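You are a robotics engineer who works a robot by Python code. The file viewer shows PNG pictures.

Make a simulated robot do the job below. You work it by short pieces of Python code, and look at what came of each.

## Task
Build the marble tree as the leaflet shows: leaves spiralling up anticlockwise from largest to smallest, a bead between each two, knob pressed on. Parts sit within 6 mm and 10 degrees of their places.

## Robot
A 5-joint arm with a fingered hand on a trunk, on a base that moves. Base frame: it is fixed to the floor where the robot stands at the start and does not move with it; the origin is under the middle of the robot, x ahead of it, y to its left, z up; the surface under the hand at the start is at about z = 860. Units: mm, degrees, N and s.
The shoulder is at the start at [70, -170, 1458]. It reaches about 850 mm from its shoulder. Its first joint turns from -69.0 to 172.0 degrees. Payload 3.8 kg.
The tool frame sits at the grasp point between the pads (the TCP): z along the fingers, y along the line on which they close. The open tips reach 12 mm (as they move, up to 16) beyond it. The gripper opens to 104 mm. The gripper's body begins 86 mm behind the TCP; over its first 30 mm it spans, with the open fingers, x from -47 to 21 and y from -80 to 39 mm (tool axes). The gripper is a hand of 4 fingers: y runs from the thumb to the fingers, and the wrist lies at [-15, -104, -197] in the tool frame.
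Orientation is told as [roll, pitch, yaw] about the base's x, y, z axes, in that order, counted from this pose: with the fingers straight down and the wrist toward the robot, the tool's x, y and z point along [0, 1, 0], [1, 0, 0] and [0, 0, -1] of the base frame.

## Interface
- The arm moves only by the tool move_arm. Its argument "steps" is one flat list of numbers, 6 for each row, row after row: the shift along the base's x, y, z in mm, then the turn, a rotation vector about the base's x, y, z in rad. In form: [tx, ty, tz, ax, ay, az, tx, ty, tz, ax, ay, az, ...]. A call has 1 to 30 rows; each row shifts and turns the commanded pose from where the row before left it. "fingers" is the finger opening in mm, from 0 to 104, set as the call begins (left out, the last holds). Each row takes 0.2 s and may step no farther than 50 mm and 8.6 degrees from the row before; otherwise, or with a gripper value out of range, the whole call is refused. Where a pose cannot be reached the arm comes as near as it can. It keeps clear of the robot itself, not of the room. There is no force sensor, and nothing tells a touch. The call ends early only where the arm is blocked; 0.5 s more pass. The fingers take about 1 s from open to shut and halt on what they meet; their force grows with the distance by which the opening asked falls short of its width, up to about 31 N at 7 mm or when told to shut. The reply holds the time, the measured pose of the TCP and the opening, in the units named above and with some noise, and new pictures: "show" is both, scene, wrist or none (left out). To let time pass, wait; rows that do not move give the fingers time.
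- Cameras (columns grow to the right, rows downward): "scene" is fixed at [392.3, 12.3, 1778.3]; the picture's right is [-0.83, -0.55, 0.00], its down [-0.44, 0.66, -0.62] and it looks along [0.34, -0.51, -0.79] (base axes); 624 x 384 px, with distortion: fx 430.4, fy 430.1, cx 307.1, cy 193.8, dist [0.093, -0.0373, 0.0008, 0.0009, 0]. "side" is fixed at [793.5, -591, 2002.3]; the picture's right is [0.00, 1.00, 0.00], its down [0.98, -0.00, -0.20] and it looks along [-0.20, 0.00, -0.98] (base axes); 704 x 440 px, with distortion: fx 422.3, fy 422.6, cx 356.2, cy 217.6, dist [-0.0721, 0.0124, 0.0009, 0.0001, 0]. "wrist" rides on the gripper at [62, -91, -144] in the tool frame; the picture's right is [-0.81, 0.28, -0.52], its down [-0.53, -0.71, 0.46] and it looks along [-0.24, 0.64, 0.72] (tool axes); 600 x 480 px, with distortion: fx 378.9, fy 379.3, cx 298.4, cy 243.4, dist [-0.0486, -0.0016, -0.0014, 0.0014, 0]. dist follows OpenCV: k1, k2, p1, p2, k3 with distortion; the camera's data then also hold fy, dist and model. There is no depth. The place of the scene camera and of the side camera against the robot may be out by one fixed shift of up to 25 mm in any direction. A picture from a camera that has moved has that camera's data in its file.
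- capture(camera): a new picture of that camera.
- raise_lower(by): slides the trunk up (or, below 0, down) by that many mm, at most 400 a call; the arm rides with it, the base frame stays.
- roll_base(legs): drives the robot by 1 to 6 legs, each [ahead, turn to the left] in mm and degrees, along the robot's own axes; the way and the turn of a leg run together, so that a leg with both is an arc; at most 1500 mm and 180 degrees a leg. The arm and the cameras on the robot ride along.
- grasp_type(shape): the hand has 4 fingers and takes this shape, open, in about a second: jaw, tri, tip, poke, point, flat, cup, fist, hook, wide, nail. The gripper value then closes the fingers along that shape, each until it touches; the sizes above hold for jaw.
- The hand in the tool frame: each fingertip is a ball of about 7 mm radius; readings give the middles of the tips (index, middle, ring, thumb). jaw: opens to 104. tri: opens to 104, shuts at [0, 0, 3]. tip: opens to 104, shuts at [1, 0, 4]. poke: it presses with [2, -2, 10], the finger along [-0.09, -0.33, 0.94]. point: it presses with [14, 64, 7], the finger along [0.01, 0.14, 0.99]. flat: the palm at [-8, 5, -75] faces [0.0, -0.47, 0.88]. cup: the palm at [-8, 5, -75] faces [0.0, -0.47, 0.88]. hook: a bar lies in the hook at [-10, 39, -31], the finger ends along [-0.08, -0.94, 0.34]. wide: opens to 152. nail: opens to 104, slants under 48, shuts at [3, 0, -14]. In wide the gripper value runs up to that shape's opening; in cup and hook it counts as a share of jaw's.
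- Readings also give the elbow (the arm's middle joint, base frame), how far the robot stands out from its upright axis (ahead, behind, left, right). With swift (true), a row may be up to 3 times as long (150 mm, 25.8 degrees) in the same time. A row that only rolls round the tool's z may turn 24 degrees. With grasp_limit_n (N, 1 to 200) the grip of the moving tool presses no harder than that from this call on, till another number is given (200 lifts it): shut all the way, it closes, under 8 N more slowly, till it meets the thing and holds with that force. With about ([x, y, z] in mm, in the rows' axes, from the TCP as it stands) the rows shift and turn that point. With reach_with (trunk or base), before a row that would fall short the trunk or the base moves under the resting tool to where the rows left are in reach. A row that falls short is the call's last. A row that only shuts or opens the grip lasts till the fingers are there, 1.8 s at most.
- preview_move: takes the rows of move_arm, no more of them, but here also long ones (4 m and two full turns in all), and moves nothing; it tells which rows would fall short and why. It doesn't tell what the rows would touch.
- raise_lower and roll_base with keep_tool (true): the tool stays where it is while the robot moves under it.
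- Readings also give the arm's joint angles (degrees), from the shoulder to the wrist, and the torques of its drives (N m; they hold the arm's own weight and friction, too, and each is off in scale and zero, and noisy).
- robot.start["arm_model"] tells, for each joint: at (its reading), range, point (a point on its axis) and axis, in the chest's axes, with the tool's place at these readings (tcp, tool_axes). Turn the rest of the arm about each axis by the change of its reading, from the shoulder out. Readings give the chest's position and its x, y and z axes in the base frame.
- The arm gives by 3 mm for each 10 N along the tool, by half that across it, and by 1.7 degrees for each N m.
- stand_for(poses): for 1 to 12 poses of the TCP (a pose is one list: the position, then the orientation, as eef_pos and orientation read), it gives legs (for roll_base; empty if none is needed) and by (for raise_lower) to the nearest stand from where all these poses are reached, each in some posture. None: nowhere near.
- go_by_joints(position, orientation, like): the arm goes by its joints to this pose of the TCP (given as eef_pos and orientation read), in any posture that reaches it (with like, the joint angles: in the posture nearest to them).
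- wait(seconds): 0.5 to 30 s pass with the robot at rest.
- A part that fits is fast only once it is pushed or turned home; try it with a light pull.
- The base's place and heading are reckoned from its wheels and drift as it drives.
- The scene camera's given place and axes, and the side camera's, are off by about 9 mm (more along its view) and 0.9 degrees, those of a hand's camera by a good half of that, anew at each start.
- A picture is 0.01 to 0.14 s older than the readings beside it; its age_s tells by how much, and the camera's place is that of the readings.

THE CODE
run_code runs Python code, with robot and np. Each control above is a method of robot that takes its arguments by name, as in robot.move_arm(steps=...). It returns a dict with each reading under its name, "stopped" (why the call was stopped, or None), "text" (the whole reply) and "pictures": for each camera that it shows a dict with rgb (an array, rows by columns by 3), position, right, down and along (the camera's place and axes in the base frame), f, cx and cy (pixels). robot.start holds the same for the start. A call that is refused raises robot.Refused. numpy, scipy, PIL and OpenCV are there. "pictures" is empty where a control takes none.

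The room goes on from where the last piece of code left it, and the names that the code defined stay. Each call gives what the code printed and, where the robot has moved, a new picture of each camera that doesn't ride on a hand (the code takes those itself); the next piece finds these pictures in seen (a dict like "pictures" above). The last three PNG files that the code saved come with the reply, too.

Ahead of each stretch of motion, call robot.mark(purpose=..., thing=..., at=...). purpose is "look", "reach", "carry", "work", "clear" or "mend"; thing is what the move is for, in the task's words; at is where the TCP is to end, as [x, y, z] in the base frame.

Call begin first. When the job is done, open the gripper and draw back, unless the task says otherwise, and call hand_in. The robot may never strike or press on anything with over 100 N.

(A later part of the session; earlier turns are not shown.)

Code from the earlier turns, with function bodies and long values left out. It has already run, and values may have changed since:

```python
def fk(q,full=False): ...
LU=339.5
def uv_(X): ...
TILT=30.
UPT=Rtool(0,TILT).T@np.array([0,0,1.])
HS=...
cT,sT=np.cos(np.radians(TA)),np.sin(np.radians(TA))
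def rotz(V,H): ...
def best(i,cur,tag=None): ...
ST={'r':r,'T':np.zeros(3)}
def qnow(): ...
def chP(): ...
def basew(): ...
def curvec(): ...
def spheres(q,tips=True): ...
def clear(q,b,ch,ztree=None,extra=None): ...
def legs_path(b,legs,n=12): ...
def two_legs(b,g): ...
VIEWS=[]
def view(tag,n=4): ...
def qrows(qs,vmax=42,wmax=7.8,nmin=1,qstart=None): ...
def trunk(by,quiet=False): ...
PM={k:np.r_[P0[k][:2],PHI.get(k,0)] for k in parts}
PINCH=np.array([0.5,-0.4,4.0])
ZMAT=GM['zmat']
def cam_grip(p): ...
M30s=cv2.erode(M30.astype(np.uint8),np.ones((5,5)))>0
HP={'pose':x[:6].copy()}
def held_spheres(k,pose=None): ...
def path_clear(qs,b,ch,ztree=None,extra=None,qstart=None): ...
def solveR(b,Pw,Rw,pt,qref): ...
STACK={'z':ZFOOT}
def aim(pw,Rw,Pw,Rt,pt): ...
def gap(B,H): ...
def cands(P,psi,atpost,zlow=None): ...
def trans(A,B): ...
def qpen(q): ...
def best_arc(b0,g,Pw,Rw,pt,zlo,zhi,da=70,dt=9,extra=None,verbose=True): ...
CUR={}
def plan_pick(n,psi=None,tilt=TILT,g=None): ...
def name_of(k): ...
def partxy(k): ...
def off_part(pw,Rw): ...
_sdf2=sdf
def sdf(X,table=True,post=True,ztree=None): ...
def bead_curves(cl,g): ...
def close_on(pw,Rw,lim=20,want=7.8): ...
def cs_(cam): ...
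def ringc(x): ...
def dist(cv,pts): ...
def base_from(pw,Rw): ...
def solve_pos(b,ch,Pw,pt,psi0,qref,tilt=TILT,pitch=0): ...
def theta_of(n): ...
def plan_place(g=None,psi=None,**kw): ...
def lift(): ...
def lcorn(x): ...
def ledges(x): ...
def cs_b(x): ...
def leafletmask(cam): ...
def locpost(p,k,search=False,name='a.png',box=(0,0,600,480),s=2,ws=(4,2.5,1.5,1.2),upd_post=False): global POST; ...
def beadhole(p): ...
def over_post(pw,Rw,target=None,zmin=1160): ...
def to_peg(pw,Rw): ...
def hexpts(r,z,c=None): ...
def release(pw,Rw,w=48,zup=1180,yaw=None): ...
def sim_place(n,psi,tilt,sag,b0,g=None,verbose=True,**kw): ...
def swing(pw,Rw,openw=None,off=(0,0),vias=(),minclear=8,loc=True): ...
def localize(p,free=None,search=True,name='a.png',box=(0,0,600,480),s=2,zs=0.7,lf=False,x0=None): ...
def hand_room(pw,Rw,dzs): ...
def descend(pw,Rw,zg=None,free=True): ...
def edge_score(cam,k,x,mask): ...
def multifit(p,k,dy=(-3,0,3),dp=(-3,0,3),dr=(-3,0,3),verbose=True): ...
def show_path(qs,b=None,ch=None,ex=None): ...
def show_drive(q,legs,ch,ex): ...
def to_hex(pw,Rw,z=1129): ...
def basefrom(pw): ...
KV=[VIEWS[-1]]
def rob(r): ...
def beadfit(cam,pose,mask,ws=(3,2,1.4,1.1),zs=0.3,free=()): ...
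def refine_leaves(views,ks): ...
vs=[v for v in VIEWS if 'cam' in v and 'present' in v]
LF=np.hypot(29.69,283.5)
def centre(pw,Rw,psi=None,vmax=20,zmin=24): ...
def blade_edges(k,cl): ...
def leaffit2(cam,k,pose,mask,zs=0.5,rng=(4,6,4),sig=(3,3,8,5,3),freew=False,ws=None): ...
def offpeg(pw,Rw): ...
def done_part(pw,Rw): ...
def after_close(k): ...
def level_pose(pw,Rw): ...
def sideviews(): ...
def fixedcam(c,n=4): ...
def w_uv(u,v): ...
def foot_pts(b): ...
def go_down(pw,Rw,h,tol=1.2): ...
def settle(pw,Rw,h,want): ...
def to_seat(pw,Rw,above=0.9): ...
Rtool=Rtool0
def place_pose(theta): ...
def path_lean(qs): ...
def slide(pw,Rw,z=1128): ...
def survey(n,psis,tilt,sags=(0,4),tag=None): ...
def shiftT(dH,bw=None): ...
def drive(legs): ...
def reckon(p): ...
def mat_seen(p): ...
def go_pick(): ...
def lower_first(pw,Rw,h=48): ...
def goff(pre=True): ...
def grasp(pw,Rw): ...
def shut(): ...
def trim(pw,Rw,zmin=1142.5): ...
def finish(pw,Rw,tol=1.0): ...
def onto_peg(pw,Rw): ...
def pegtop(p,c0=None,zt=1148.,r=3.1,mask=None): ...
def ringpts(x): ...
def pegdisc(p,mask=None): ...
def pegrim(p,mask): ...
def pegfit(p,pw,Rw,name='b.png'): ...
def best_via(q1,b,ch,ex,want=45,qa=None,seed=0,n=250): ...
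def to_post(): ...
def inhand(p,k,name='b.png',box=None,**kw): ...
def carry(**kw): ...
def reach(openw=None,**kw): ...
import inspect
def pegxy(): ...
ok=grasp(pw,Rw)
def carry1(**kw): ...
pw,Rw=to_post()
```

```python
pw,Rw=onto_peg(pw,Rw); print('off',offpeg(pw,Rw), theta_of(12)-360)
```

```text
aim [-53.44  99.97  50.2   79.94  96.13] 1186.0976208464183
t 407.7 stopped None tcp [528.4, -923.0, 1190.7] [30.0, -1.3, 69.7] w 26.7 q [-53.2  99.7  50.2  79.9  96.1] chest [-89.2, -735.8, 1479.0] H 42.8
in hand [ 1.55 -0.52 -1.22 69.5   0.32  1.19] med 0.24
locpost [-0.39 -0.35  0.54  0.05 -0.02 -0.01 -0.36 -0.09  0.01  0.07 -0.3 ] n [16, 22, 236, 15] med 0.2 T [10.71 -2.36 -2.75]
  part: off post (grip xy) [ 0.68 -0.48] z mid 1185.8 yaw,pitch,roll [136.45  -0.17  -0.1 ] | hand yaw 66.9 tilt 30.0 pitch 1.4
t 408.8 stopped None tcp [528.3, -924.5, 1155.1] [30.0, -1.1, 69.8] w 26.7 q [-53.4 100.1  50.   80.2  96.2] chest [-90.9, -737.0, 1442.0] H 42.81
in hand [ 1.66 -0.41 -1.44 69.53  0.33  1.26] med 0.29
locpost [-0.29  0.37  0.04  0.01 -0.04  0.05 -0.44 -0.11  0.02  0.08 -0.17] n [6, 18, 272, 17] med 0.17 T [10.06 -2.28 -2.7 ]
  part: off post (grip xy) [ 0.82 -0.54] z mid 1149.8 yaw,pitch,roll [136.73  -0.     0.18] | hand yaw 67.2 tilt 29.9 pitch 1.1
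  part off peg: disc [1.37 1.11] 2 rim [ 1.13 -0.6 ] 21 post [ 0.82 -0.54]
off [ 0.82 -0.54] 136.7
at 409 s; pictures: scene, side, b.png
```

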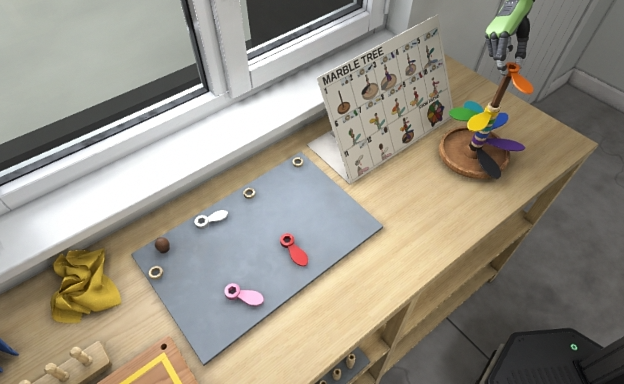

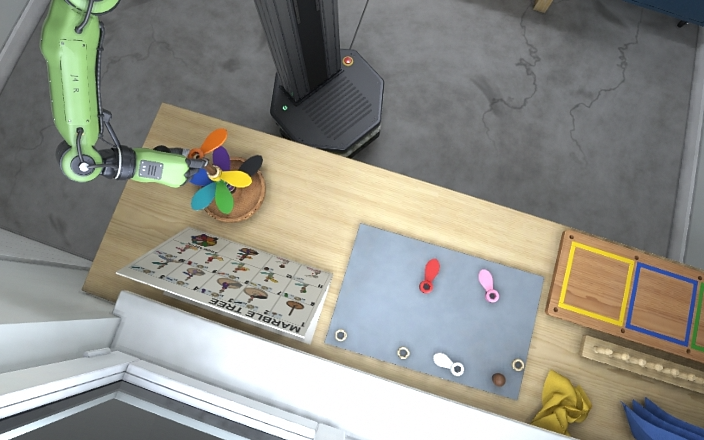

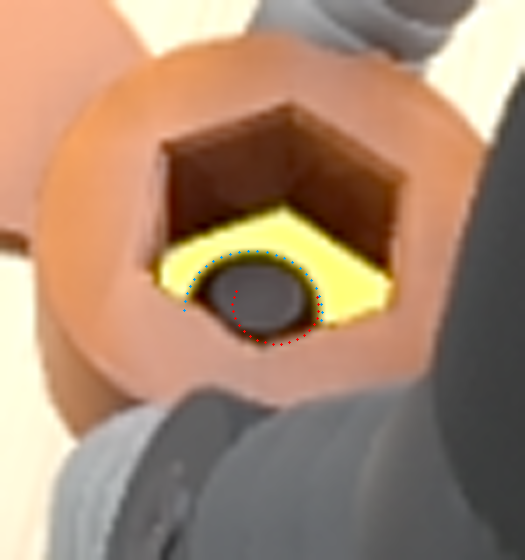

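```python
p=VIEWS[-1]; cg=cam_grip(p); x=HP['pose'].copy(); ray=(x[:3]-np.array(cg['position'])); ray/=np.linalg.norm(ray)
for z in (1,0,-1,-2,-3):
    x0=x.copy(); x0[:3]+=ray*(z-x[2])/ray[2]; xx,m,X=leaffit2(cg,'orange',x0,M30s,zs=0.01); print(z,xx,round(m,3))
print(ST['r']['fingertips'])
x0=x.copy(); x0[:3]+=ray*(-0.7-x[2])/ray[2]; HP['pose']=leaffit2(cg,'orange',x0,M30s,zs=0.01)[0]; CUR['peg']=pegfit(p,pw,Rw,name=None); print(offpeg(pw,Rw))
pw,Rw=trim(pw,Rw); print('off',offpeg(pw,Rw))
if np.linalg.norm(offpeg(pw,Rw))<0.9: pw,Rw=slide(pw,Rw,1130)
```

```text
1 [ 0.26 -0.96  1.   70.15  0.69  1.16] 0.145
0 [ 0.84 -0.73 -0.   69.24  0.81  1.25] 0.258
-1 [ 1.42 -0.51 -1.   69.46  0.47  1.25] 0.275
-2 [ 1.97 -0.26 -2.   69.59  0.14  1.42] 0.296
-3 [ 2.55 -0.06 -3.   69.75 -0.23  1.4 ] 0.275
[[0.5, 20.3, 4.3], [-8.2, -2.6, -58.6], [-25.3, -4.1, -65.9], [0.7, -20.9, 3.0]]
  part off peg: disc [0.93 0.94] 2 rim [ 0.7  -0.77] 21 post [ 0.39 -0.71]
[ 0.39 -0.71]
aim [-53.28  99.99  49.94  80.5   96.12] 1151.0903764599748
t 409.4 stopped None tcp [527.2, -923.9, 1153.8] [30.1, -1.2, 70.1] w 26.7 q [-53.4 100.   50.1  80.2  96.2] chest [-90.5, -737.2, 1442.0] H 42.81
in hand [ 1.38 -0.56 -0.92 69.72  0.56  0.89] med 0.3
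locpost [-0.09 -0.22 -0.06  0.02 -0.02 -0.08 -0.52 -0.13  0.01 -0.02 -0.1 ] n [3, 18, 273, 17] med 0.2 T [11.81 -1.71 -2.78]
  part: off post (grip xy) [-0.01 -0.25] z mid 1149.5 yaw,pitch,roll [136.94   0.06  -0.16] | hand yaw 67.2 tilt 30.1 pitch 1.2
  part off peg: disc [0.06 0.07] 18 rim [ 0.35 -0.19] 24 post [-0.01 -0.25]
off [ 0.16 -0.17]
t 410.2 stopped None tcp [526.4, -924.2, 1134.9] [30.0, -1.1, 69.9] w 26.8 q [-53.5  99.9  50.3  79.9  96.1] chest [-90.3, -737.5, 1423.9] H 42.82
in hand [ 2.06 -0.18 -2.04 70.08 -0.22  1.41] med 0.29
  shift in hand [ 0.68  0.38 -1.12  0.36 -0.78  0.53]
locpost [-0.19  0.18  0.23  0.06 -0.01  0.04 -0.43 -0.09  0.    0.08 -0.32] n [1, 19, 298, 17] med 0.2 T [11.32 -1.81 -2.74]
  part: off post (grip xy) [1.46 0.81] z mid 1129.3 yaw,pitch,roll [137.31  -0.63   0.35] | hand yaw 67.2 tilt 30.0 pitch 1.1
  tq [ 5.64  9.95 -2.72  0.52  0.15]
t 411.6 stopped None tcp [528.0, -922.9, 1063.1] [30.1, -1.1, 70.0] w 26.8 q [-53.4 100.   50.2  80.1  96.1] chest [-89.2, -737.2, 1351.2] H 42.81
in hand [ 2.08 -0.08 -2.68 69.76 -0.6   3.44] med 0.17
  shift in hand [ 0.02  0.1  -0.64 -0.32 -0.38  2.03] due mid 1055.9
locpost [-1.45 -1.53 -0.12  0.03  0.   -0.02 -0.39 -0.33  0.    0.1  -0.21] n [6, 14, 383, 19] med 0.19 T [10.52 -2.87 -2.75]
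  part: off post (grip xy) [0.9  0.53] z mid 1056.6 yaw,pitch,roll [137.04  -1.08   2.39] | hand yaw 67.3 tilt 30.1 pitch 1.2
  tq [ 5.49  9.64 -3.1   0.49  0.14]
at 412 s; pictures: scene, side, b.png, a.png
```

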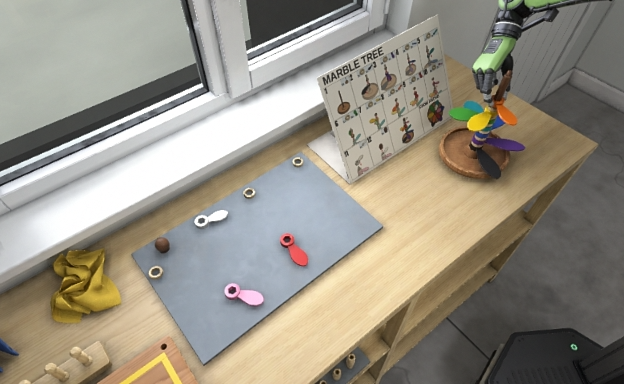

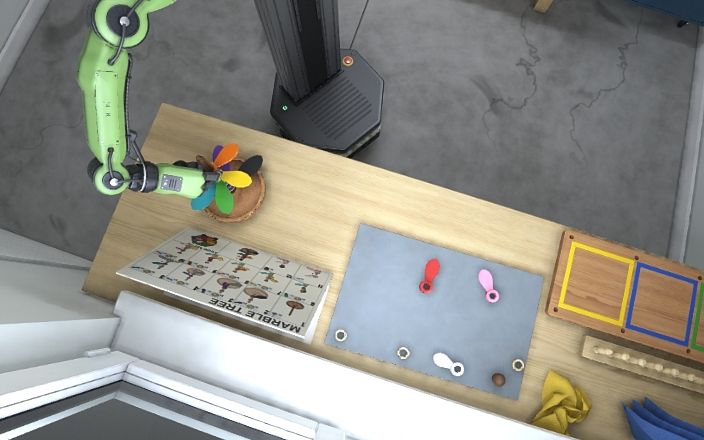

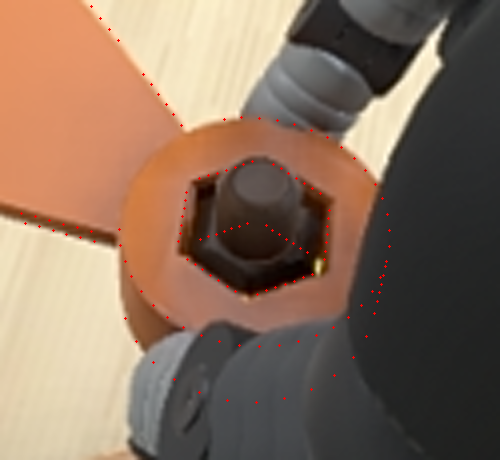

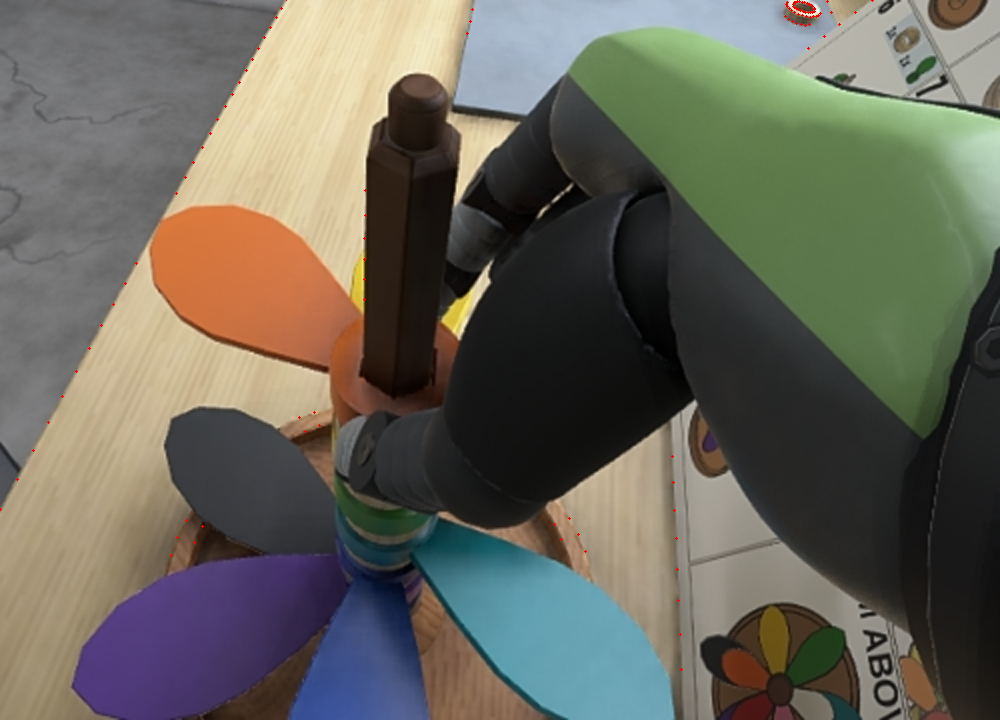

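```python
pw,Rw=done_part(pw,Rw)
```

```text
t 413.1 stopped None tcp [528.5, -924.4, 1062.0] [30.1, -1.1, 69.9] w 48.2 q [-53.5  99.9  50.2  80.   96.1] chest [-90.1, -737.6, 1351.2] H 42.8
tips [0.1, 32.3, 3.0] [1.3, -32.8, 3.0] tq [5.96, 10.82, 0.91, -2.45, 0.21, 0.62, 0.2]
in hand [ 2.22  0.32 -2.74 69.6   2.93  4.19] med 0.18
  part: off post (grip xy) [1.04 0.93] z mid 1056.6 yaw,pitch,roll [136.81   2.45   3.14] | hand yaw 67.3 tilt 30.1 pitch 1.2
t 415.0 stopped None tcp [527.8, -924.2, 1182.1] [30.2, -1.1, 70.0] w 48.2 q [-53.4 100.   50.1  80.3  96.2] chest [-89.9, -736.7, 1469.7] H 42.81
locpost [ 0.03  0.82  0.43  0.03 -0.   -0.04 -0.17 -0.17 -0.   -0.01 -0.34] n [4, 15, 263, 12] med 0.17 T [11.36 -1.56 -2.79]
pinch [ 491.36 -949.16 1179.04]
placed orange z mid 1054.6 (due 1054.0) yaw 497.2 (due 496.7) pitch 1.5 roll 2.4 med 0.15
b9     pick  uvH [ 193. -346.   54.] ch 1333.0 q [ 26.  52.  23. -69. 141.] psi -110.0 tag 0.0 rel [ 264. -794. -454.] arc [388.  14.  92.]
b9     place uvH [ 118. -415.   -4.] ch 1365.0 q [-44. 110.  90.  -3. 156.] psi -40.0 tag 0.0 rel [ 533. -483. -296.] arc [-106.  -57.   -1.]
red    pick  uvH [ 128. -402.   63.] ch 1372.0 q [  3.  45.  66. -82. 146.] psi -81.0 tag -70.0 rel [ 346. -666. -494.] arc [17. 66.  2.]
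red    place uvH [ 144. -390.   -7.] ch 1380.0 q [-44. 110.  93.  -5. 156.] psi -43.0 tag -70.0 rel [ 531. -472. -300.] arc [ 20. -70.  -3.]
b8     pick  uvH [ 193. -347.   53.] ch 1331.0 q [ 18.  48.  48. -60. 120.] psi -70.0 tag 0.0 rel [ 435. -725. -452.] arc [69. 60.  2.]
b8     place uvH [ 118. -415.   -4.] ch 1390.0 q [-44. 110.  90.  -3. 156.] psi -40.0 tag 0.0 rel [ 533. -483. -296.] arc [-106.  -56.   -1.]
at 415 s; pictures: scene, side, a.png
```

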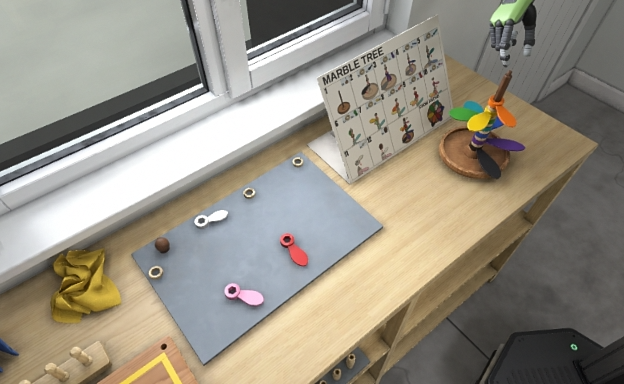

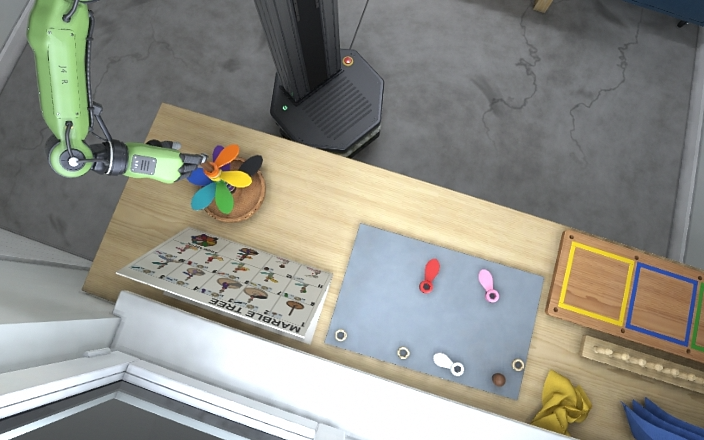

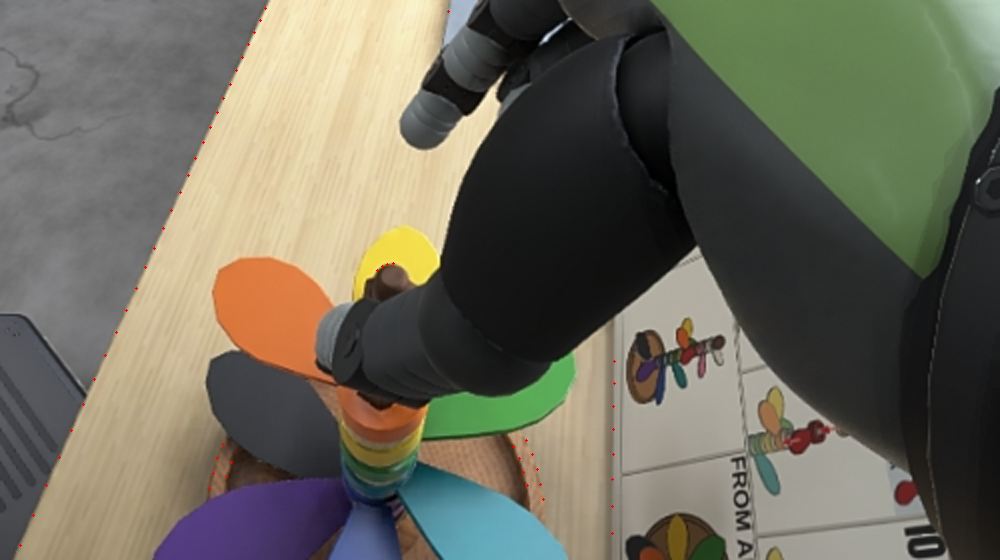

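```python
STACK['dz']=1.5
g=best(26,curvec()); print(g, basew())
for psi in (-120,-110,-100,-90): plan_pick(13,psi,TILT,g)
print(two_legs(basew(),g))
```

```text
[  83.53 -387.53   53.63 1332.71   25.5    52.5    23.    -68.84  141.3  -110.      0.      3.86  264.46 -794.07 -453.86] [-114.32 -733.01   40.02]
no arc (np.float64(388.2297556295487), np.float64(13.607830130462617), np.float64(92.11286884262523))
no arc (np.float64(388.2297556295487), np.float64(13.607830130462617), np.float64(92.11286884262523))
no arc (np.float64(388.2297556295487), np.float64(13.607830130462617), np.float64(92.11286884262523))
no arc (np.float64(388.2297556295487), np.float64(13.607830130462617), np.float64(92.11286884262523))
[[np.float64(10.0), np.float64(27.0)], [np.float64(389.16697864824795), np.float64(-13.392169869537383)]]
at 415 s; pictures: none, as the robot has not moved
```

```python
leg1=[10.,27.]; m=legs_path(basew(),[leg1],4)[-1]
for psi in (-125,-118,-110,-100,-90):
    o=best_arc(m,g,PM['b9'],Rtool(psi,TILT),PINCH,-555,-200)
    if o is None: continue
    X,rr=spheres(o[4]); X=rotz(X,o[3][2])+np.r_[o[3][:2],0]; low=ZMAT+7-o[5]
    print(psi,'room',[round(float((sdf(X+[0,0,low+d],table=False)-rr).min())) for d in (0,20,40,60,100,150)],'chest low',round(low))
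    show_drive(qnow(),[leg1,o[1:3]],chP()[2],None)
```

```text
arc 398 -12.3 (resid 0) cost 5.4 q [ 33.  58.  24. -86. 144.] z -370 [-407 -316] dq 6.5 gap 42
-125 room [36, 34, 33, 29, 14, 9] chest low 1248
[(31, 18), (22, 18), (24, 18), (39, 18), (61, 18), (85, 18), (107, 18), (110, 18), (118, 18), (131, 18), (147, 18), (165, 18), (185, 18), (202, 18), (213, 19), (208, 19), (203, 19), (197, 19), (193, 19), (190, 19), (189, 19), (189, 19), (191, 19), (194, 19), (186, 19)] gap [137. 133. 130. 127. 125. 124. 123. 122. 122. 123. 124. 125. 127. 123. 118. 112. 106. 100.  93.  86.  78.  70.  61.  52.  42.]
arc 380 -12.3 (resid 0) cost 4.5 q [ 31.  56.  25. -80. 142.] z -398 [-429 -358] dq 6.3 gap 45
-118 room [29, 26, 25, 25, 14, 5] chest low 1275
[(31, 18), (22, 18), (24, 18), (39, 18), (61, 18), (85, 18), (107, 18), (110, 18), (118, 18), (131, 18), (147, 18), (165, 18), (185, 18), (201, 18), (213, 19), (208, 19), (203, 19), (198, 19), (193, 19), (190, 19), (187, 19), (186, 19), (187, 19), (189, 19), (189, 19)] gap [137. 133. 130. 127. 125. 124. 123. 122. 122. 123. 124. 125. 127. 123. 118. 113. 107. 101.  94.  87.  80.  72.  63.  55.  45.]
arc 372 -12.3 (resid 0) cost 4.2 q [ 27.  54.  23. -71. 140.] z -435 [-459 -406] dq 6.0 gap 47
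-110 room [21, 18, 17, 17, 17, 1] chest low 1312
[(31, 18), (22, 18), (24, 18), (39, 18), (61, 18), (85, 18), (107, 18), (110, 18), (118, 18), (131, 18), (147, 18), (165, 18), (185, 18), (200, 18), (213, 19), (208, 19), (203, 19), (198, 19), (194, 19), (190, 19), (187, 19), (185, 19), (185, 19), (186, 19), (189, 19)] gap [137. 133. 130. 127. 125. 124. 123. 122. 122. 123. 124. 125. 127. 123. 118. 113. 108. 102.  95.  88.  81.  73.  65.  56.  47.]
arc 363 -13.4 (resid 0) cost 4.0 q [ 22.  51.  26. -63. 137.] z -470 [-489 -447] dq 6.0 gap 46
-100 room [13, 9, 6, 6, 9, 1] chest low 1347
[(31, 18), (22, 18), (24, 18), (39, 18), (61, 18), (85, 18), (107, 18), (110, 18), (118, 18), (131, 18), (147, 18), (165, 18), (185, 18), (199, 18), (213, 19), (208, 19), (203, 19), (198, 19), (193, 19), (188, 19), (184, 19), (181, 19), (179, 19), (178, 19), (179, 19)] gap [137. 133. 130. 127. 125. 124. 123. 122. 122. 123. 124. 125. 127. 123. 118. 113. 107. 101.  95.  87.  80.  72.  64.  55.  46.]
arc 363 -13.4 (resid 0) cost 3.9 q [ 19.  50.  23. -51. 133.] z -502 [-518 -484] dq 6.1 gap 46
-90 room [8, 2, -2, -4, -2, 7] chest low 1379
[(31, 18), (22, 18), (24, 18), (39, 18), (61, 18), (85, 18), (107, 18), (110, 18), (118, 18), (131, 18), (147, 18), (165, 18), (185, 18), (199, 18), (213, 19), (208, 19), (203, 19), (198, 19), (193, 19), (188, 19), (184, 19), (181, 19), (179, 19), (178, 19), (179, 19)] gap [137. 133. 130. 127. 125. 124. 123. 122. 122. 123. 124. 125. 127. 123. 118. 113. 107. 101.  95.  87.  80.  72.  64.  55.  46.]
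at 415 s; pictures: none, as the robot has not moved
```

```python
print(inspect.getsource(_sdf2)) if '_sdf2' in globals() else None
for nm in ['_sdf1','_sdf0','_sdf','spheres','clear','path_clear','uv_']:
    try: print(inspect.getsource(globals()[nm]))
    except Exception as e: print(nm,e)
print(LF,LU); print(uv_(np.r_[PM['b9'][:2],0]))
```

```text
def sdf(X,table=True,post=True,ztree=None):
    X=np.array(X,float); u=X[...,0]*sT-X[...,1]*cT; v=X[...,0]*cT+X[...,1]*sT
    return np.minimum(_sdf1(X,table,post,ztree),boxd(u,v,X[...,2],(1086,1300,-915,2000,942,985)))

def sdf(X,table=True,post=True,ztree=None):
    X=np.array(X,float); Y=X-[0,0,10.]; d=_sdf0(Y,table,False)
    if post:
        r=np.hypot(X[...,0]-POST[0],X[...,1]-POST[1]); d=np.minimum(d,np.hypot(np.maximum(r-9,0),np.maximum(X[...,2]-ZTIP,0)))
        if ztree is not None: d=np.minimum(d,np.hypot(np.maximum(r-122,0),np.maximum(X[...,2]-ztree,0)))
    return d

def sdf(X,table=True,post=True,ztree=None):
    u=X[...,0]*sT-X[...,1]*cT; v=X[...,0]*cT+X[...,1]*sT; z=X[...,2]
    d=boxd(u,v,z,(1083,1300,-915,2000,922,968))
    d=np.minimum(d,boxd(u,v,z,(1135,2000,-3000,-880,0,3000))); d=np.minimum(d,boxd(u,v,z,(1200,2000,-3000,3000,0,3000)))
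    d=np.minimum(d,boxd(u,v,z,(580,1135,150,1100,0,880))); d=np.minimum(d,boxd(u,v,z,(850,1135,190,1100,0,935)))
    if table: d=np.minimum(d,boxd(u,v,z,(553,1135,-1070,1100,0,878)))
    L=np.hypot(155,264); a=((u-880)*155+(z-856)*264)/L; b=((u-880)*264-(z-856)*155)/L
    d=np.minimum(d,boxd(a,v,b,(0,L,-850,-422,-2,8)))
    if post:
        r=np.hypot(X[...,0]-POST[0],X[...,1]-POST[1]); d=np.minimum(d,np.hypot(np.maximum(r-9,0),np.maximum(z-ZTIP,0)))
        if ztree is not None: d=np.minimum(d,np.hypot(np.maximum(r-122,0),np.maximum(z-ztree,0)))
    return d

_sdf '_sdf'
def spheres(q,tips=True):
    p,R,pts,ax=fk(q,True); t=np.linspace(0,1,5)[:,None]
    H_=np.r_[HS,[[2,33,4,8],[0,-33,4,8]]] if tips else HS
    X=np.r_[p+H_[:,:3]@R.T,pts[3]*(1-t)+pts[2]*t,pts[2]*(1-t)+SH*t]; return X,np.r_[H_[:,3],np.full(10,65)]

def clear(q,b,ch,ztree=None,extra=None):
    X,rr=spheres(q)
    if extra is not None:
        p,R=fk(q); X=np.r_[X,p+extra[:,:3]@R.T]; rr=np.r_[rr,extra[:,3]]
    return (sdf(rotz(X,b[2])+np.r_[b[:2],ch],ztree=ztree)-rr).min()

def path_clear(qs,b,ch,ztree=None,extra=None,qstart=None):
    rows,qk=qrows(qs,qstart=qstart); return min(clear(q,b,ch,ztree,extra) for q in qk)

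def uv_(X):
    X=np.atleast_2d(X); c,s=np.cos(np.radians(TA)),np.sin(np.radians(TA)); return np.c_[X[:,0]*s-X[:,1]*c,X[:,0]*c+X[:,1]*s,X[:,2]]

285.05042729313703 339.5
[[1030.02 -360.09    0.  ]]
at 415 s; pictures: none, as the robot has not moved
```

```python
print(np.round(HS))
for psi in (-135,-125,-118,-110):
    o=best_arc(m,g,PM['b9'],Rtool(psi,TILT),PINCH,-555,-200)
    if o is None: continue
    X,rr=spheres(o[4]); X=rotz(X,o[3][2])+np.r_[o[3][:2],0]; low=ZMAT+7-o[5]
    for d in (0,40,80,120,160,200):
        dd=sdf(X+[0,0,low+d],table=False)-rr; i=dd.argmin(); print('   ',d,round(dd[i]),i,uv_(X[i]+[0,0,low+d])[0].round(),rr[i])
```

```text
[[   3.   42.  -18.    9.]
 [   6.   50.  -42.   11.]
 [  10.   30.  -80.   15.]
 [   0.  -42.  -22.   10.]
 [   0.  -48.  -45.   14.]
 [   0.  -45.  -75.   20.]
 [  -9.   15.  -38.   10.]
 [ -27.   15.  -42.   10.]
 [  -9.   32.  -45.   10.]
 [ -28.   30.  -48.   10.]
 [ -30.   20.  -85.   19.]
 [ -13.   15.  -95.   33.]
 [ -13.  -20. -110.   36.]
 [ -15.  -55. -135.   40.]
 [ -15.  -80. -165.   42.]
 [ -15. -104. -197.   60.]
 [  68. -103. -158.   32.]]
arc 442 -13.4 (resid 0) cost 9.1 q [ 36.  60.  21. -90. 148.] z -355 [-393 -289] dq 8.5 gap 29
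    0 40 4 [1030. -306.  920.] 14.0
    40 33 18 [1045. -331.  917.] 8.0
    80 21 1 [ 990. -396. 1000.] 11.0
    120 15 1 [ 990. -396. 1040.] 11.0
    160 17 1 [ 990. -396. 1080.] 11.0
    200 21 0 [1002. -393. 1098.] 9.0
arc 398 -12.3 (resid 0) cost 5.4 q [ 33.  58.  24. -86. 144.] z -370 [-407 -316] dq 6.5 gap 42
    0 36 11 [ 967. -356.  957.] 33.0
    40 33 2 [ 989. -379.  995.] 15.0
    80 21 1 [ 997. -402. 1000.] 11.0
    120 9 1 [ 997. -402. 1040.] 11.0
    160 9 1 [ 997. -402. 1080.] 11.0
    200 16 0 [1009. -398. 1098.] 9.0
arc 380 -12.3 (resid 0) cost 4.5 q [ 31.  56.  25. -80. 142.] z -398 [-429 -358] dq 6.3 gap 45
    0 29 11 [ 967. -364.  957.] 33.0
    40 25 11 [ 967. -364.  997.] 33.0
    80 23 1 [1003. -406. 1000.] 11.0
    120 7 1 [1003. -406. 1040.] 11.0
    160 5 1 [1003. -406. 1080.] 11.0
    200 13 0 [1013. -400. 1098.] 9.0
arc 372 -12.3 (resid 0) cost 4.2 q [ 27.  54.  23. -71. 140.] z -435 [-459 -406] dq 6.0 gap 47
    0 21 11 [ 968. -372.  957.] 33.0
    40 17 11 [ 968. -372.  997.] 33.0
    80 17 11 [ 968. -372. 1037.] 33.0
    120 9 1 [1009. -410. 1040.] 11.0
    160 1 1 [1009. -410. 1080.] 11.0
    200 9 1 [1009. -410. 1120.] 11.0
at 415 s; pictures: none, as the robot has not moved
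```

```python
psi=-120
o=best_arc(m,g,PM['b9'],Rtool(psi,TILT),PINCH,-555,-200)
CUR.update(n=13,k='b9',g=g,psi=psi,tilt=TILT,tag=0,zg=ZMAT+8.3,arc=o,legs=[leg1,list(o[1:3])])
b=o[3]; ch=ZMAT+60-o[5]
rows,qk=qrows([o[4]]); print('plain min z',min((fk(x)[0]+fk(x)[1]@PINCH)[2] for x in qk)+ch)
print('lowering clear',[round(clear(qnow(),b,c,STACK['z']+2)) for c in np.linspace(chP()[2],ch,6)])
vs=best_via(o[4],b,ch,None); show_path(vs+[o[4]],b,ch)
```

```text
arc 389 -12.3 (resid 0) cost 4.6 q [ 31.  57.  23. -80. 143.] z -396 [-427 -356] dq 6.2 gap 44
plain min z 930.5800061718543
lowering clear [187, 172, 151, 131, 114, 101]
plain: clear -21 len 667 lean 32 | via [array([-34.,  98., 116., -21., 142.])] clear 45 len 1265 lean 34
[-53. 100.  53.  78.  97.] tcp [ 811. -203. 1032.] min 106 19 lean 1
[-53. 100.  59.  73. 100.] tcp [ 789. -187. 1017.] min 118 18 lean 3
[-53. 100.  67.  65. 105.] tcp [ 758. -167. 1000.] min 101 17 lean 6
[-52. 100.  75.  57. 109.] tcp [ 725. -147.  988.] min 88 17 lean 9
[-51. 100.  83.  48. 114.] tcp [ 693. -126.  980.] min 79 17 lean 11
[-50. 100.  90.  39. 119.] tcp [ 666. -106.  977.] min 75 17 lean 13
[-49. 100.  96.  31. 123.] tcp [644. -87. 978.] min 76 17 lean 14
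[-47.  99. 102.  22. 128.] tcp [629. -68. 982.] min 80 17 lean 14
[-45.  99. 107.  13. 132.] tcp [621. -48. 990.] min 88 17 lean 13
[-43.  99. 111.   5. 135.] tcp [ 622.  -29. 1001.] min 100 17 lean 12
[-40.  98. 114.  -4. 138.] tcp [ 633.  -10. 1015.] min 115 17 lean 10
[-37.  98. 115. -12. 140.] tcp [ 652.    7. 1031.] min 131 18 lean 9
[-34.  98. 116. -20. 141.] tcp [ 678.   21. 1049.] min 147 18 lean 9
[-32.  97. 116. -26. 142.] tcp [ 709.   30. 1068.] min 163 18 lean 12
[-29.  96. 114. -31. 142.] tcp [ 745.   36. 1087.] min 180 18 lean 16
[-26.  95. 112. -35. 142.] tcp [ 781.   37. 1106.] min 197 18 lean 19
[-24.  93. 110. -39. 142.] tcp [ 817.   33. 1124.] min 214 18 lean 23
[-21.  92. 107. -43. 142.] tcp [ 853.   26. 1141.] min 230 18 lean 26
[-18.  90. 104. -46. 142.] tcp [ 888.   15. 1157.] min 241 17 lean 28
[-16.  89. 101. -49. 142.] tcp [ 923.   -1. 1171.] min 231 17 lean 31
[-13.  87.  97. -52. 142.] tcp [ 957.  -20. 1183.] min 205 17 lean 33
[-10.  85.  94. -54. 143.] tcp [ 989.  -44. 1192.] min 173 17 lean 34
[ -7.  83.  90. -57. 143.] tcp [1019.  -70. 1197.] min 144 17 lean 35
[ -4.  81.  85. -59. 143.] tcp [1046. -100. 1198.] min 118 17 lean 35
[ -1.  79.  80. -62. 143.] tcp [1070. -132. 1194.] min 97 17 lean 35
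[  2.  77.  76. -64. 143.] tcp [1089. -165. 1185.] min 79 17 lean 33
[  5.  75.  70. -66. 143.] tcp [1104. -198. 1170.] min 67 17 lean 32
[  8.  72.  65. -68. 143.] tcp [1113. -230. 1151.] min 60 17 lean 30
[ 12.  70.  60. -70. 143.] tcp [1118. -261. 1127.] min 59 17 lean 27
[ 15.  68.  54. -72. 143.] tcp [1116. -288. 1098.] min 64 17 lean 23
[ 18.  66.  48. -74. 143.] tcp [1109. -312. 1067.] min 55 11 lean 19
[ 22.  63.  42. -76. 143.] tcp [1096. -331. 1033.] min 37 18 lean 15
[ 25.  61.  36. -77. 143.] tcp [1078. -345. 1000.] min 4 18 lean 10
[ 28.  59.  30. -79. 143.] tcp [1056. -354.  967.] min 12 18 lean 5
[ 30.  57.  25. -80. 143.] tcp [1036. -359.  943.] min 28 11 lean 2
code94:9: RuntimeWarning: invalid value encountered in arccos
  print(q.round(),'tcp',uv_(pp)[0].round(),'min',round(d[i]),i,'lean',round(np.degrees(np.arccos((R_@UPT)[2]))))
Traceback (most recent call last):
  File "code204", line 7, in <module>
    vs=best_via(o[4],b,ch,None); show_path(vs+[o[4]],b,ch)
                                 ~~~~~~~~~^^^^^^^^^^^^^^^^
  File "code94", line 9, in show_path
    print(q.round(),'tcp',uv_(pp)[0].round(),'min',round(d[i]),i,'lean',round(np.degrees(np.arccos((R_@UPT)[2]))))
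                                                                        ~~~~~^^^^^^^^^^^^^^^^^^^^^^^^^^^^^^^^^^^^
ValueError: cannot convert float NaN to integer
at 415 s; pictures: none, as the robot has not moved
```

```python
def show_path(qs,b=None,ch=None,ex=None,qstart=None,step=1):
    b=basew() if b is None else b; ch=chP()[2] if ch is None else ch
    rows,qk=qrows(qs,qstart=qstart); out=[]
    for q in qk:
        X,rr=spheres(q); p_,R_=fk(q)
        if ex is not None: X=np.r_[X,p_+ex[:,:3]@R_.T]; rr=np.r_[rr,ex[:,3]]
        X=rotz(X,b[2])+np.r_[b[:2],ch]; d=sdf(X,ztree=STACK['z']+2)-rr; i=d.argmin(); pp=rotz(p_,b[2])+np.r_[b[:2],ch]
        out.append((q.round(),'tcp',uv_(pp)[0].round(),'min',round(d[i]),i,'lean',round(np.degrees(np.arccos(min(1,(R_@UPT)[2]))))))
    for r_ in out[::step]: print(*r_)
    print('least',min(r_[4] for r_ in out))
def duv(du,dv): return np.array([du*sT+dv*cT,-du*cT+dv*sT])
for du,dv in ((0,35),(-15,35),(-25,40)):
    q,z=solveR(b,PM['b9'][:2]+duv(du,dv),Rtool(psi,TILT),PINCH,o[4]); 
    print(du,dv,q,z,[round(clear(q,b,c)) for c in np.linspace(chP()[2],ZMAT+50-z,10)])
q,z=solveR(b,PM['b9'][:2]+duv(-15,35),Rtool(psi,TILT),PINCH,o[4])
vs=best_via(q,b,chP()[2],None); show_path(vs+[q],b,chP()[2],step=2)
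```

```text
0 35 [ 31.97  57.47  33.5  -91.02 141.82] -351.27483037411395 [53, 50, 45, 42, 41, 41, 39, 38, 38, 24]
-15 35 [ 29.3   54.1   30.49 -86.51 145.84] -400.32855189616805 [49, 46, 43, 41, 41, 41, 42, 44, 41, 24]
-25 40 [ 27.86  52.41  30.78 -85.94 147.89] -419.43686033334933 [53, 50, 48, 46, 46, 46, 46, 47, 39, 24]
plain: clear 9 len 630 lean 30 | via [array([-15.,  61.,  44.,  11., 114.])] clear 45 len 436 lean 15
[-52.  99.  50.  79.  97.] tcp [ 825. -210. 1179.] min 188 19 lean 2
[-47.  92.  49.  70.  98.] tcp [ 854. -215. 1158.] min 155 19 lean 7
[-42.  84.  49.  60. 101.] tcp [ 885. -220. 1131.] min 122 19 lean 11
[-36.  77.  48.  50. 103.] tcp [ 913. -225. 1102.] min 98 19 lean 14
[-30.  71.  47.  39. 106.] tcp [ 940. -228. 1072.] min 87 19 lean 15
[-23.  65.  46.  27. 110.] tcp [ 968. -228. 1046.] min 84 13 lean 16
[-17.  62.  44.  14. 113.] tcp [1000. -228. 1032.] min 69 17 lean 15
[-10.  60.  43.   1. 117.] tcp [1035. -232. 1034.] min 49 17 lean 15
[ -4.  58.  41. -12. 121.] tcp [1061. -242. 1036.] min 48 17 lean 14
[  3.  57.  40. -26. 125.] tcp [1077. -256. 1039.] min 49 18 lean 13
[  9.  56.  38. -39. 129.] tcp [1081. -273. 1042.] min 48 18 lean 11
[ 15.  55.  36. -52. 134.] tcp [1074. -290. 1046.] min 53 17 lean 8
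[ 21.  54.  34. -66. 138.] tcp [1057. -306. 1053.] min 56 1 lean 5
[ 26.  54.  32. -79. 143.] tcp [1031. -319. 1064.] min 43 1 lean 2
[ 29.  54.  30. -87. 146.] tcp [1013. -325. 1073.] min 49 0 lean 0
least 43
at 415 s; pictures: none, as the robot has not moved
```

```python
pw,Rw=go_pick(); KV.append(VIEWS[-1])
b=basefrom(pw); off=duv(-15,35); q,z=solveR(b,PM['b9'][:2]+off,Rtool(psi,TILT),PINCH,o[4]); vs=best_via(q,b,chP()[2],None); cl=path_clear(vs+[q],b,chP()[2]); print('clear',cl)
if cl>35: pw,Rw=swing(pw,Rw,openw=44,off=off,vias=vs); print(hand_room(pw,Rw,[0,-40,-80,-120,-150]))
```

```text
t 418.9 stopped None tcp [725.9, -400.6, 1183.3] [29.9, -1.1, 85.5] w 48.1 q [-53.6  99.8  50.4  79.7  96. ] chest [81.6, -385.0, 1473.8] H 58.3
loc [ 3.79  2.57  0.37 -0.01  0.01  0.04  0.    0.    0.  ] n 129 med 0.17 T [16.63  0.8  -3.02] pinch [ 718.87 -436.9  1180.44] yaw 82.4 tilt 29.9 pitch 1.1
seen 115 base [  77.86 -387.96   55.29] planned [  80.56 -385.7    54.75]
plain: clear 9 len 635 lean 30 | via [array([-23.,  63.,  54.,   4., 117.])] clear 45 len 439 lean 12
clear 43.83615619040882
to [ 29.66  54.39  29.34 -85.96 145.81] hover z 1074 clear 44
t 425.1 stopped None tcp [889.7, -560.7, 1076.7] [30.1, 0.1, -117.1] w 44.5 q [ 29.7  54.4  29.3 -85.9 145.9] chest [84.0, -383.0, 1473.7] H 58.31
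loc [-2.9  -2.84 -0.04  0.01 -0.01 -0.09  0.    0.    0.  ] n 25 med 0.05 T [14.66 -0.72 -3.1 ] pinch [ 874.16 -609.25 1073.21] yaw -120.1 tilt 30.1 pitch -0.1
  pinch off part (grip xy) [-28.56 -23.02] above mat 202.9
[48.2, 40.9, 39.0, 41.7, 48.3]
at 425 s; pictures: scene, side, a.png, b.png
```

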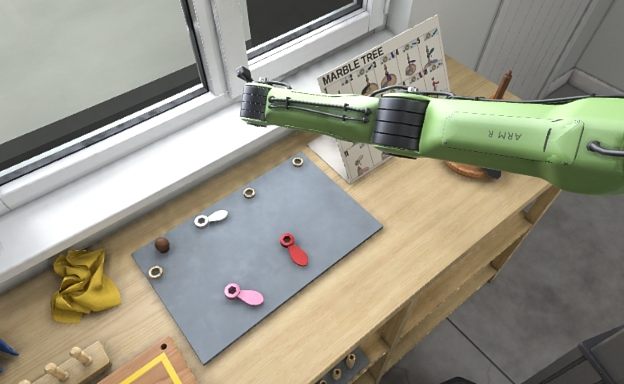

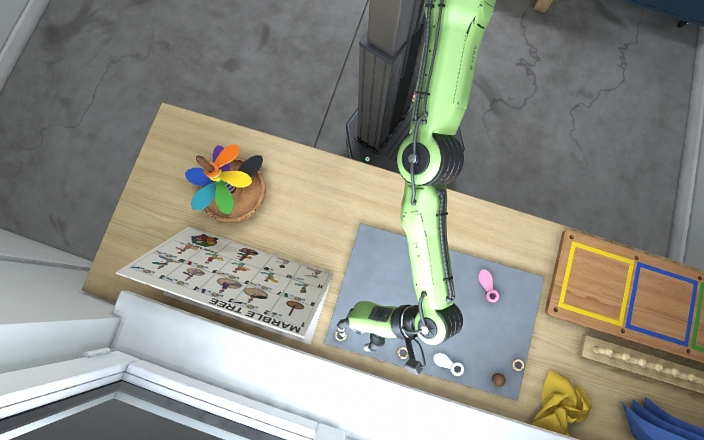

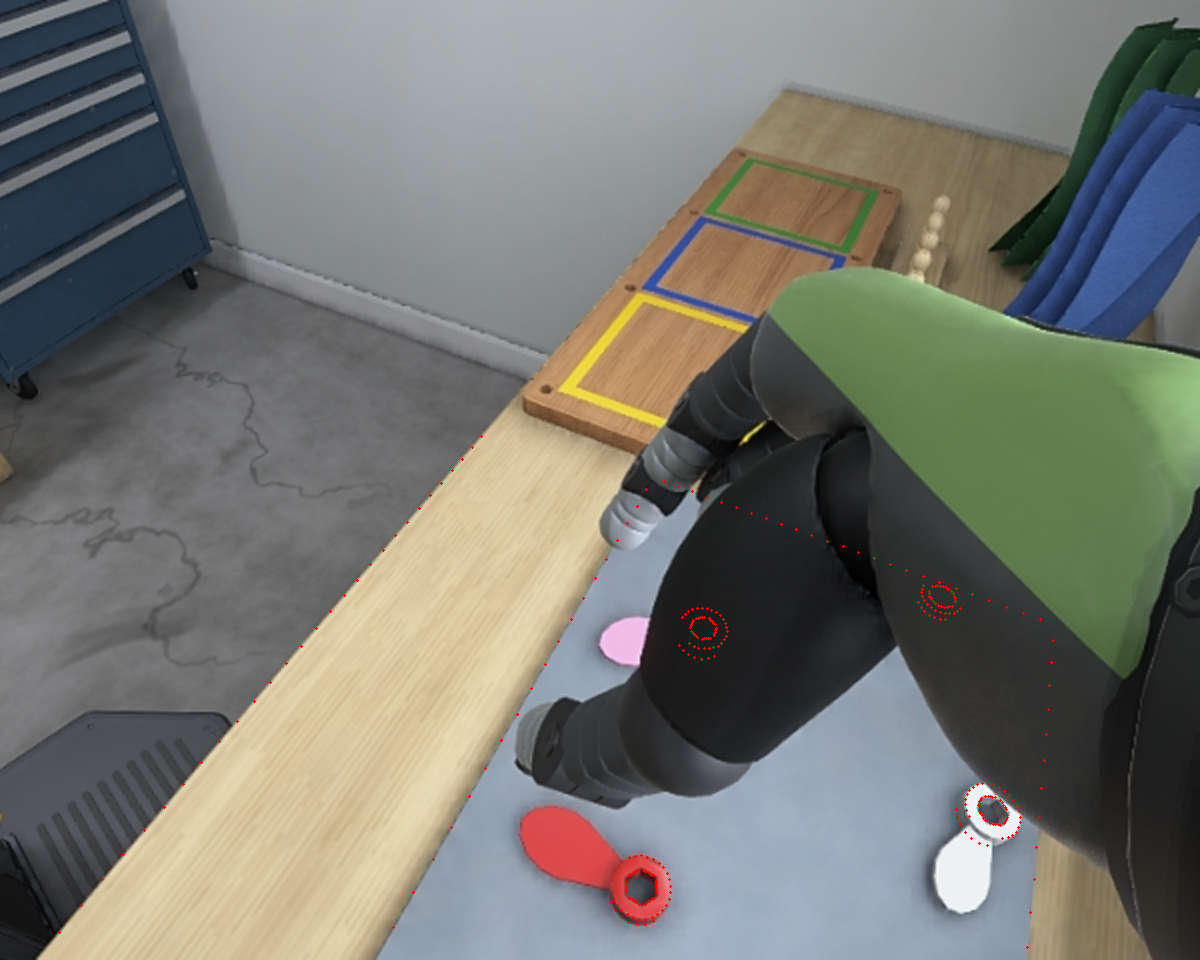

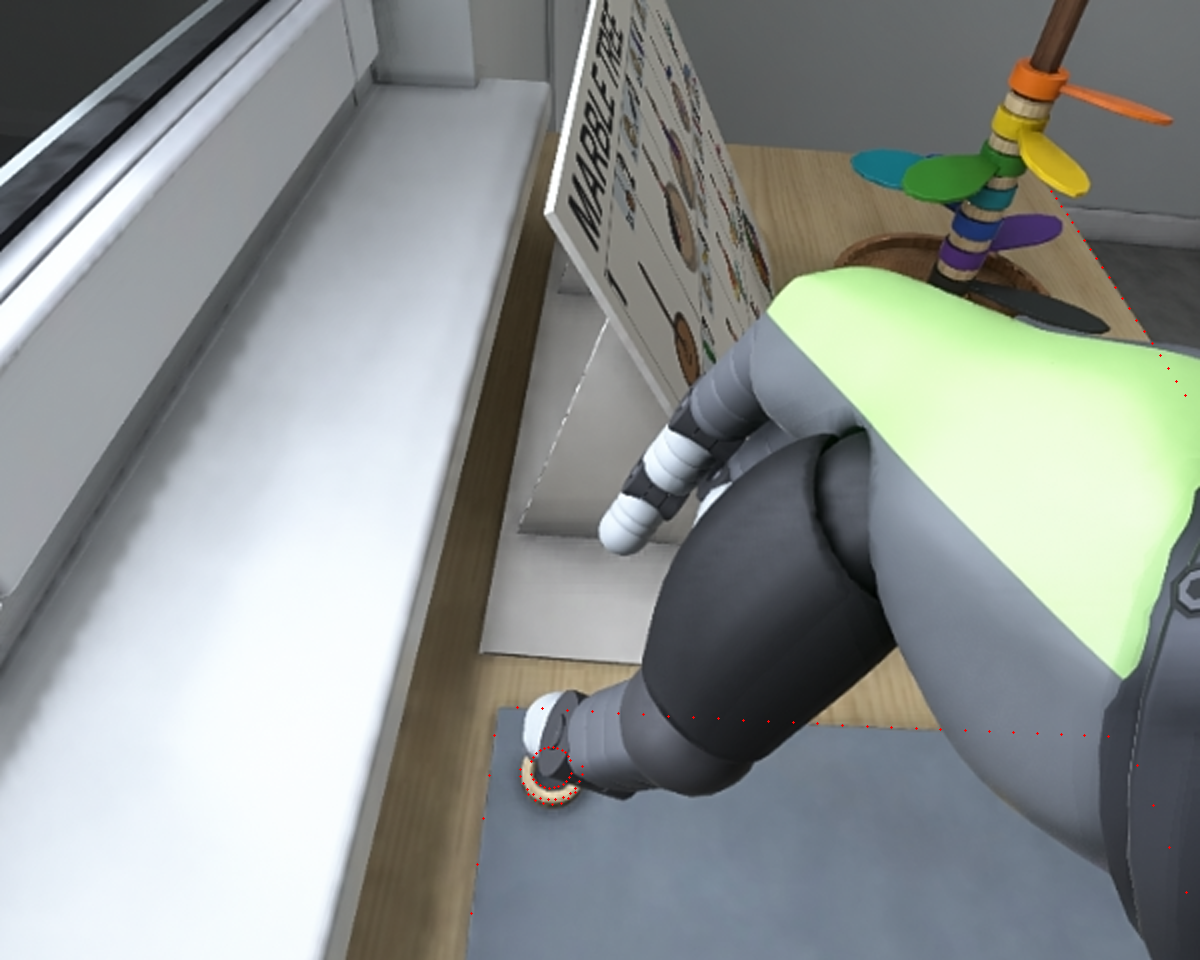

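```python
q,z=aim(pw,Rw,partxy('b9')+goff(),Rtool(psi,TILT),PINCH); print(q,z,(pw+Rw@PINCH)[2])
by=ZMAT+45-min(z,(pw+Rw@PINCH)[2]); print(by,hand_room(pw,Rw,[by]))
trunk(by); p=view('b9 lowered',8); pw,Rw=localize(p,search=False,name='a.png',zs=0.5); off_part(pw,Rw)
q,z=aim(pw,Rw,partxy('b9')+goff(),Rtool(psi,TILT),PINCH); show_path([q],basefrom(pw))
```

```text
[ 31.75  57.09  22.54 -80.26 142.56] 1081.6565341371142 1073.2130840116095
-157.86038570936364 [50.5]
t 427.4 stopped None tcp [890.2, -560.6, 920.8] [30.1, 0.1, -116.9] w 44.5 q [ 29.7  54.4  29.3 -85.7 145.8] chest [82.6, -383.0, 1317.1] H 58.31
loc [ 0.42 -0.98 -0.22 -0.02  0.06  0.19  0.    0.    0.  ] n 60 med 0.15 T [13.1  -4.5  -2.92] pinch [ 874.96 -610.16  916.91] yaw -119.8 tilt 30.1 pitch -0.1
  pinch off part (grip xy) [-28.32 -21.68] above mat 46.6
[ 32.  57.  23. -81. 143.] tcp [1028. -361.  929.] min 27 11 lean 0
least 27
at 427 s; pictures: scene, side, a.png
```

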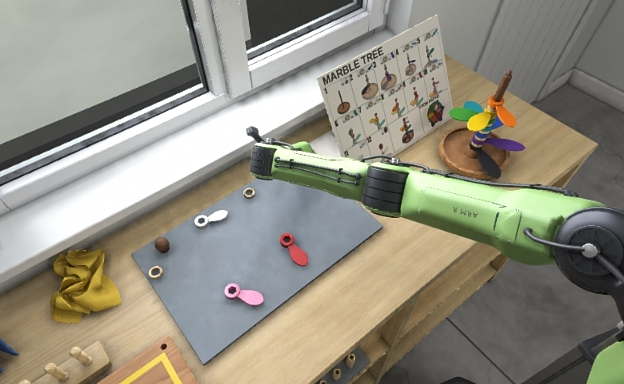

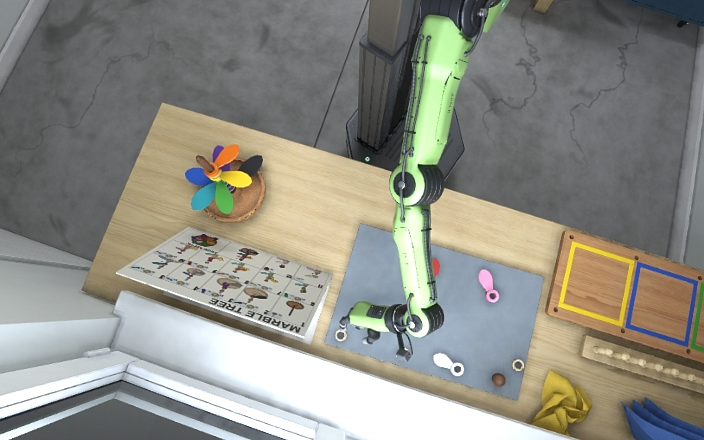

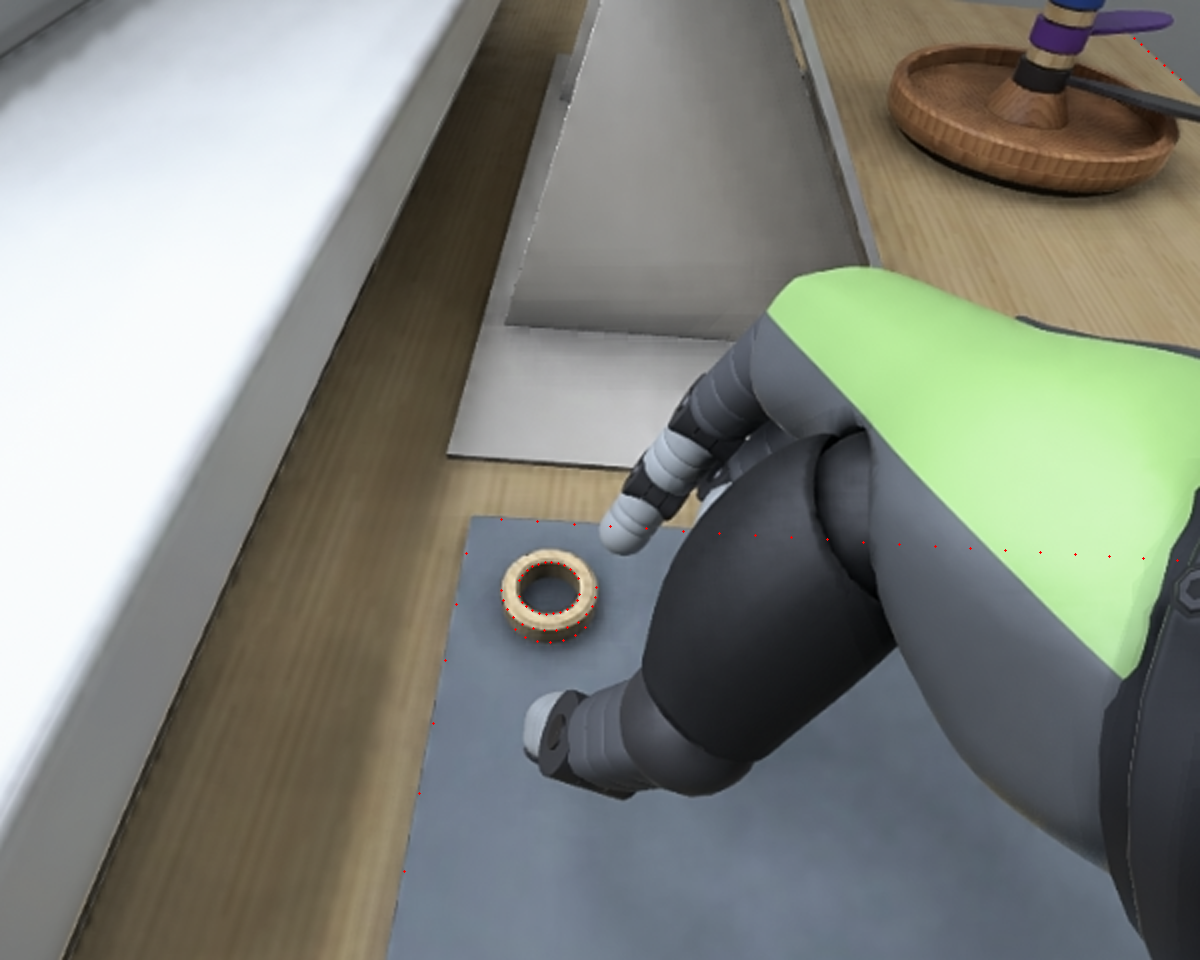

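```python
pw,Rw=centre(pw,Rw,psi=psi,vmax=30)
print(hand_room(pw,Rw,[0,-25,-48]))
pw,Rw=go_down(pw,Rw,6.9)
```

```text
centre [ 31.75  57.01  22.72 -80.52 142.81] 925.3654135060473
t 428.3 stopped None tcp [894.7, -596.6, 927.2] [30.0, 0.2, -117.0] w 44.5 q [ 31.7  57.   22.6 -80.3 142.8] chest [83.0, -383.0, 1317.0] H 58.31
loc [ 0.56 -0.93 -0.01 -0.01  0.01 -0.33  0.    0.    0.  ] n 12 med 0.16 T [17.38 -0.46 -3.25] pinch [ 879.06 -647.22  923.94] yaw -120.3 tilt 30.0 pitch -0.1
  pinch off part (grip xy) [1.82 0.29] above mat 53.6
[26.1, 26.9, 29.9]
t 429.4 stopped None tcp [894.4, -595.5, 881.5] [30.0, 0.1, -117.4] w 44.5 q [ 32.   57.1  22.7 -80.8 142.8] chest [82.5, -384.7, 1268.5] H 58.31
dtq [-0.8  -0.52  0.02  0.04  0.  ]
loc [-0.38  1.68 -0.02 -0.    0.01  0.12 -0.41  1.4   0.  ] n 40 med 0.2 T [15.64 -0.6  -3.13] pinch [ 879.   -645.2   878.65] yaw -120.5 tilt 30.0 pitch -0.1
  pinch off part (grip xy) [1.1  0.29] above mat 8.3
at 429 s; pictures: scene, side, a.png
```

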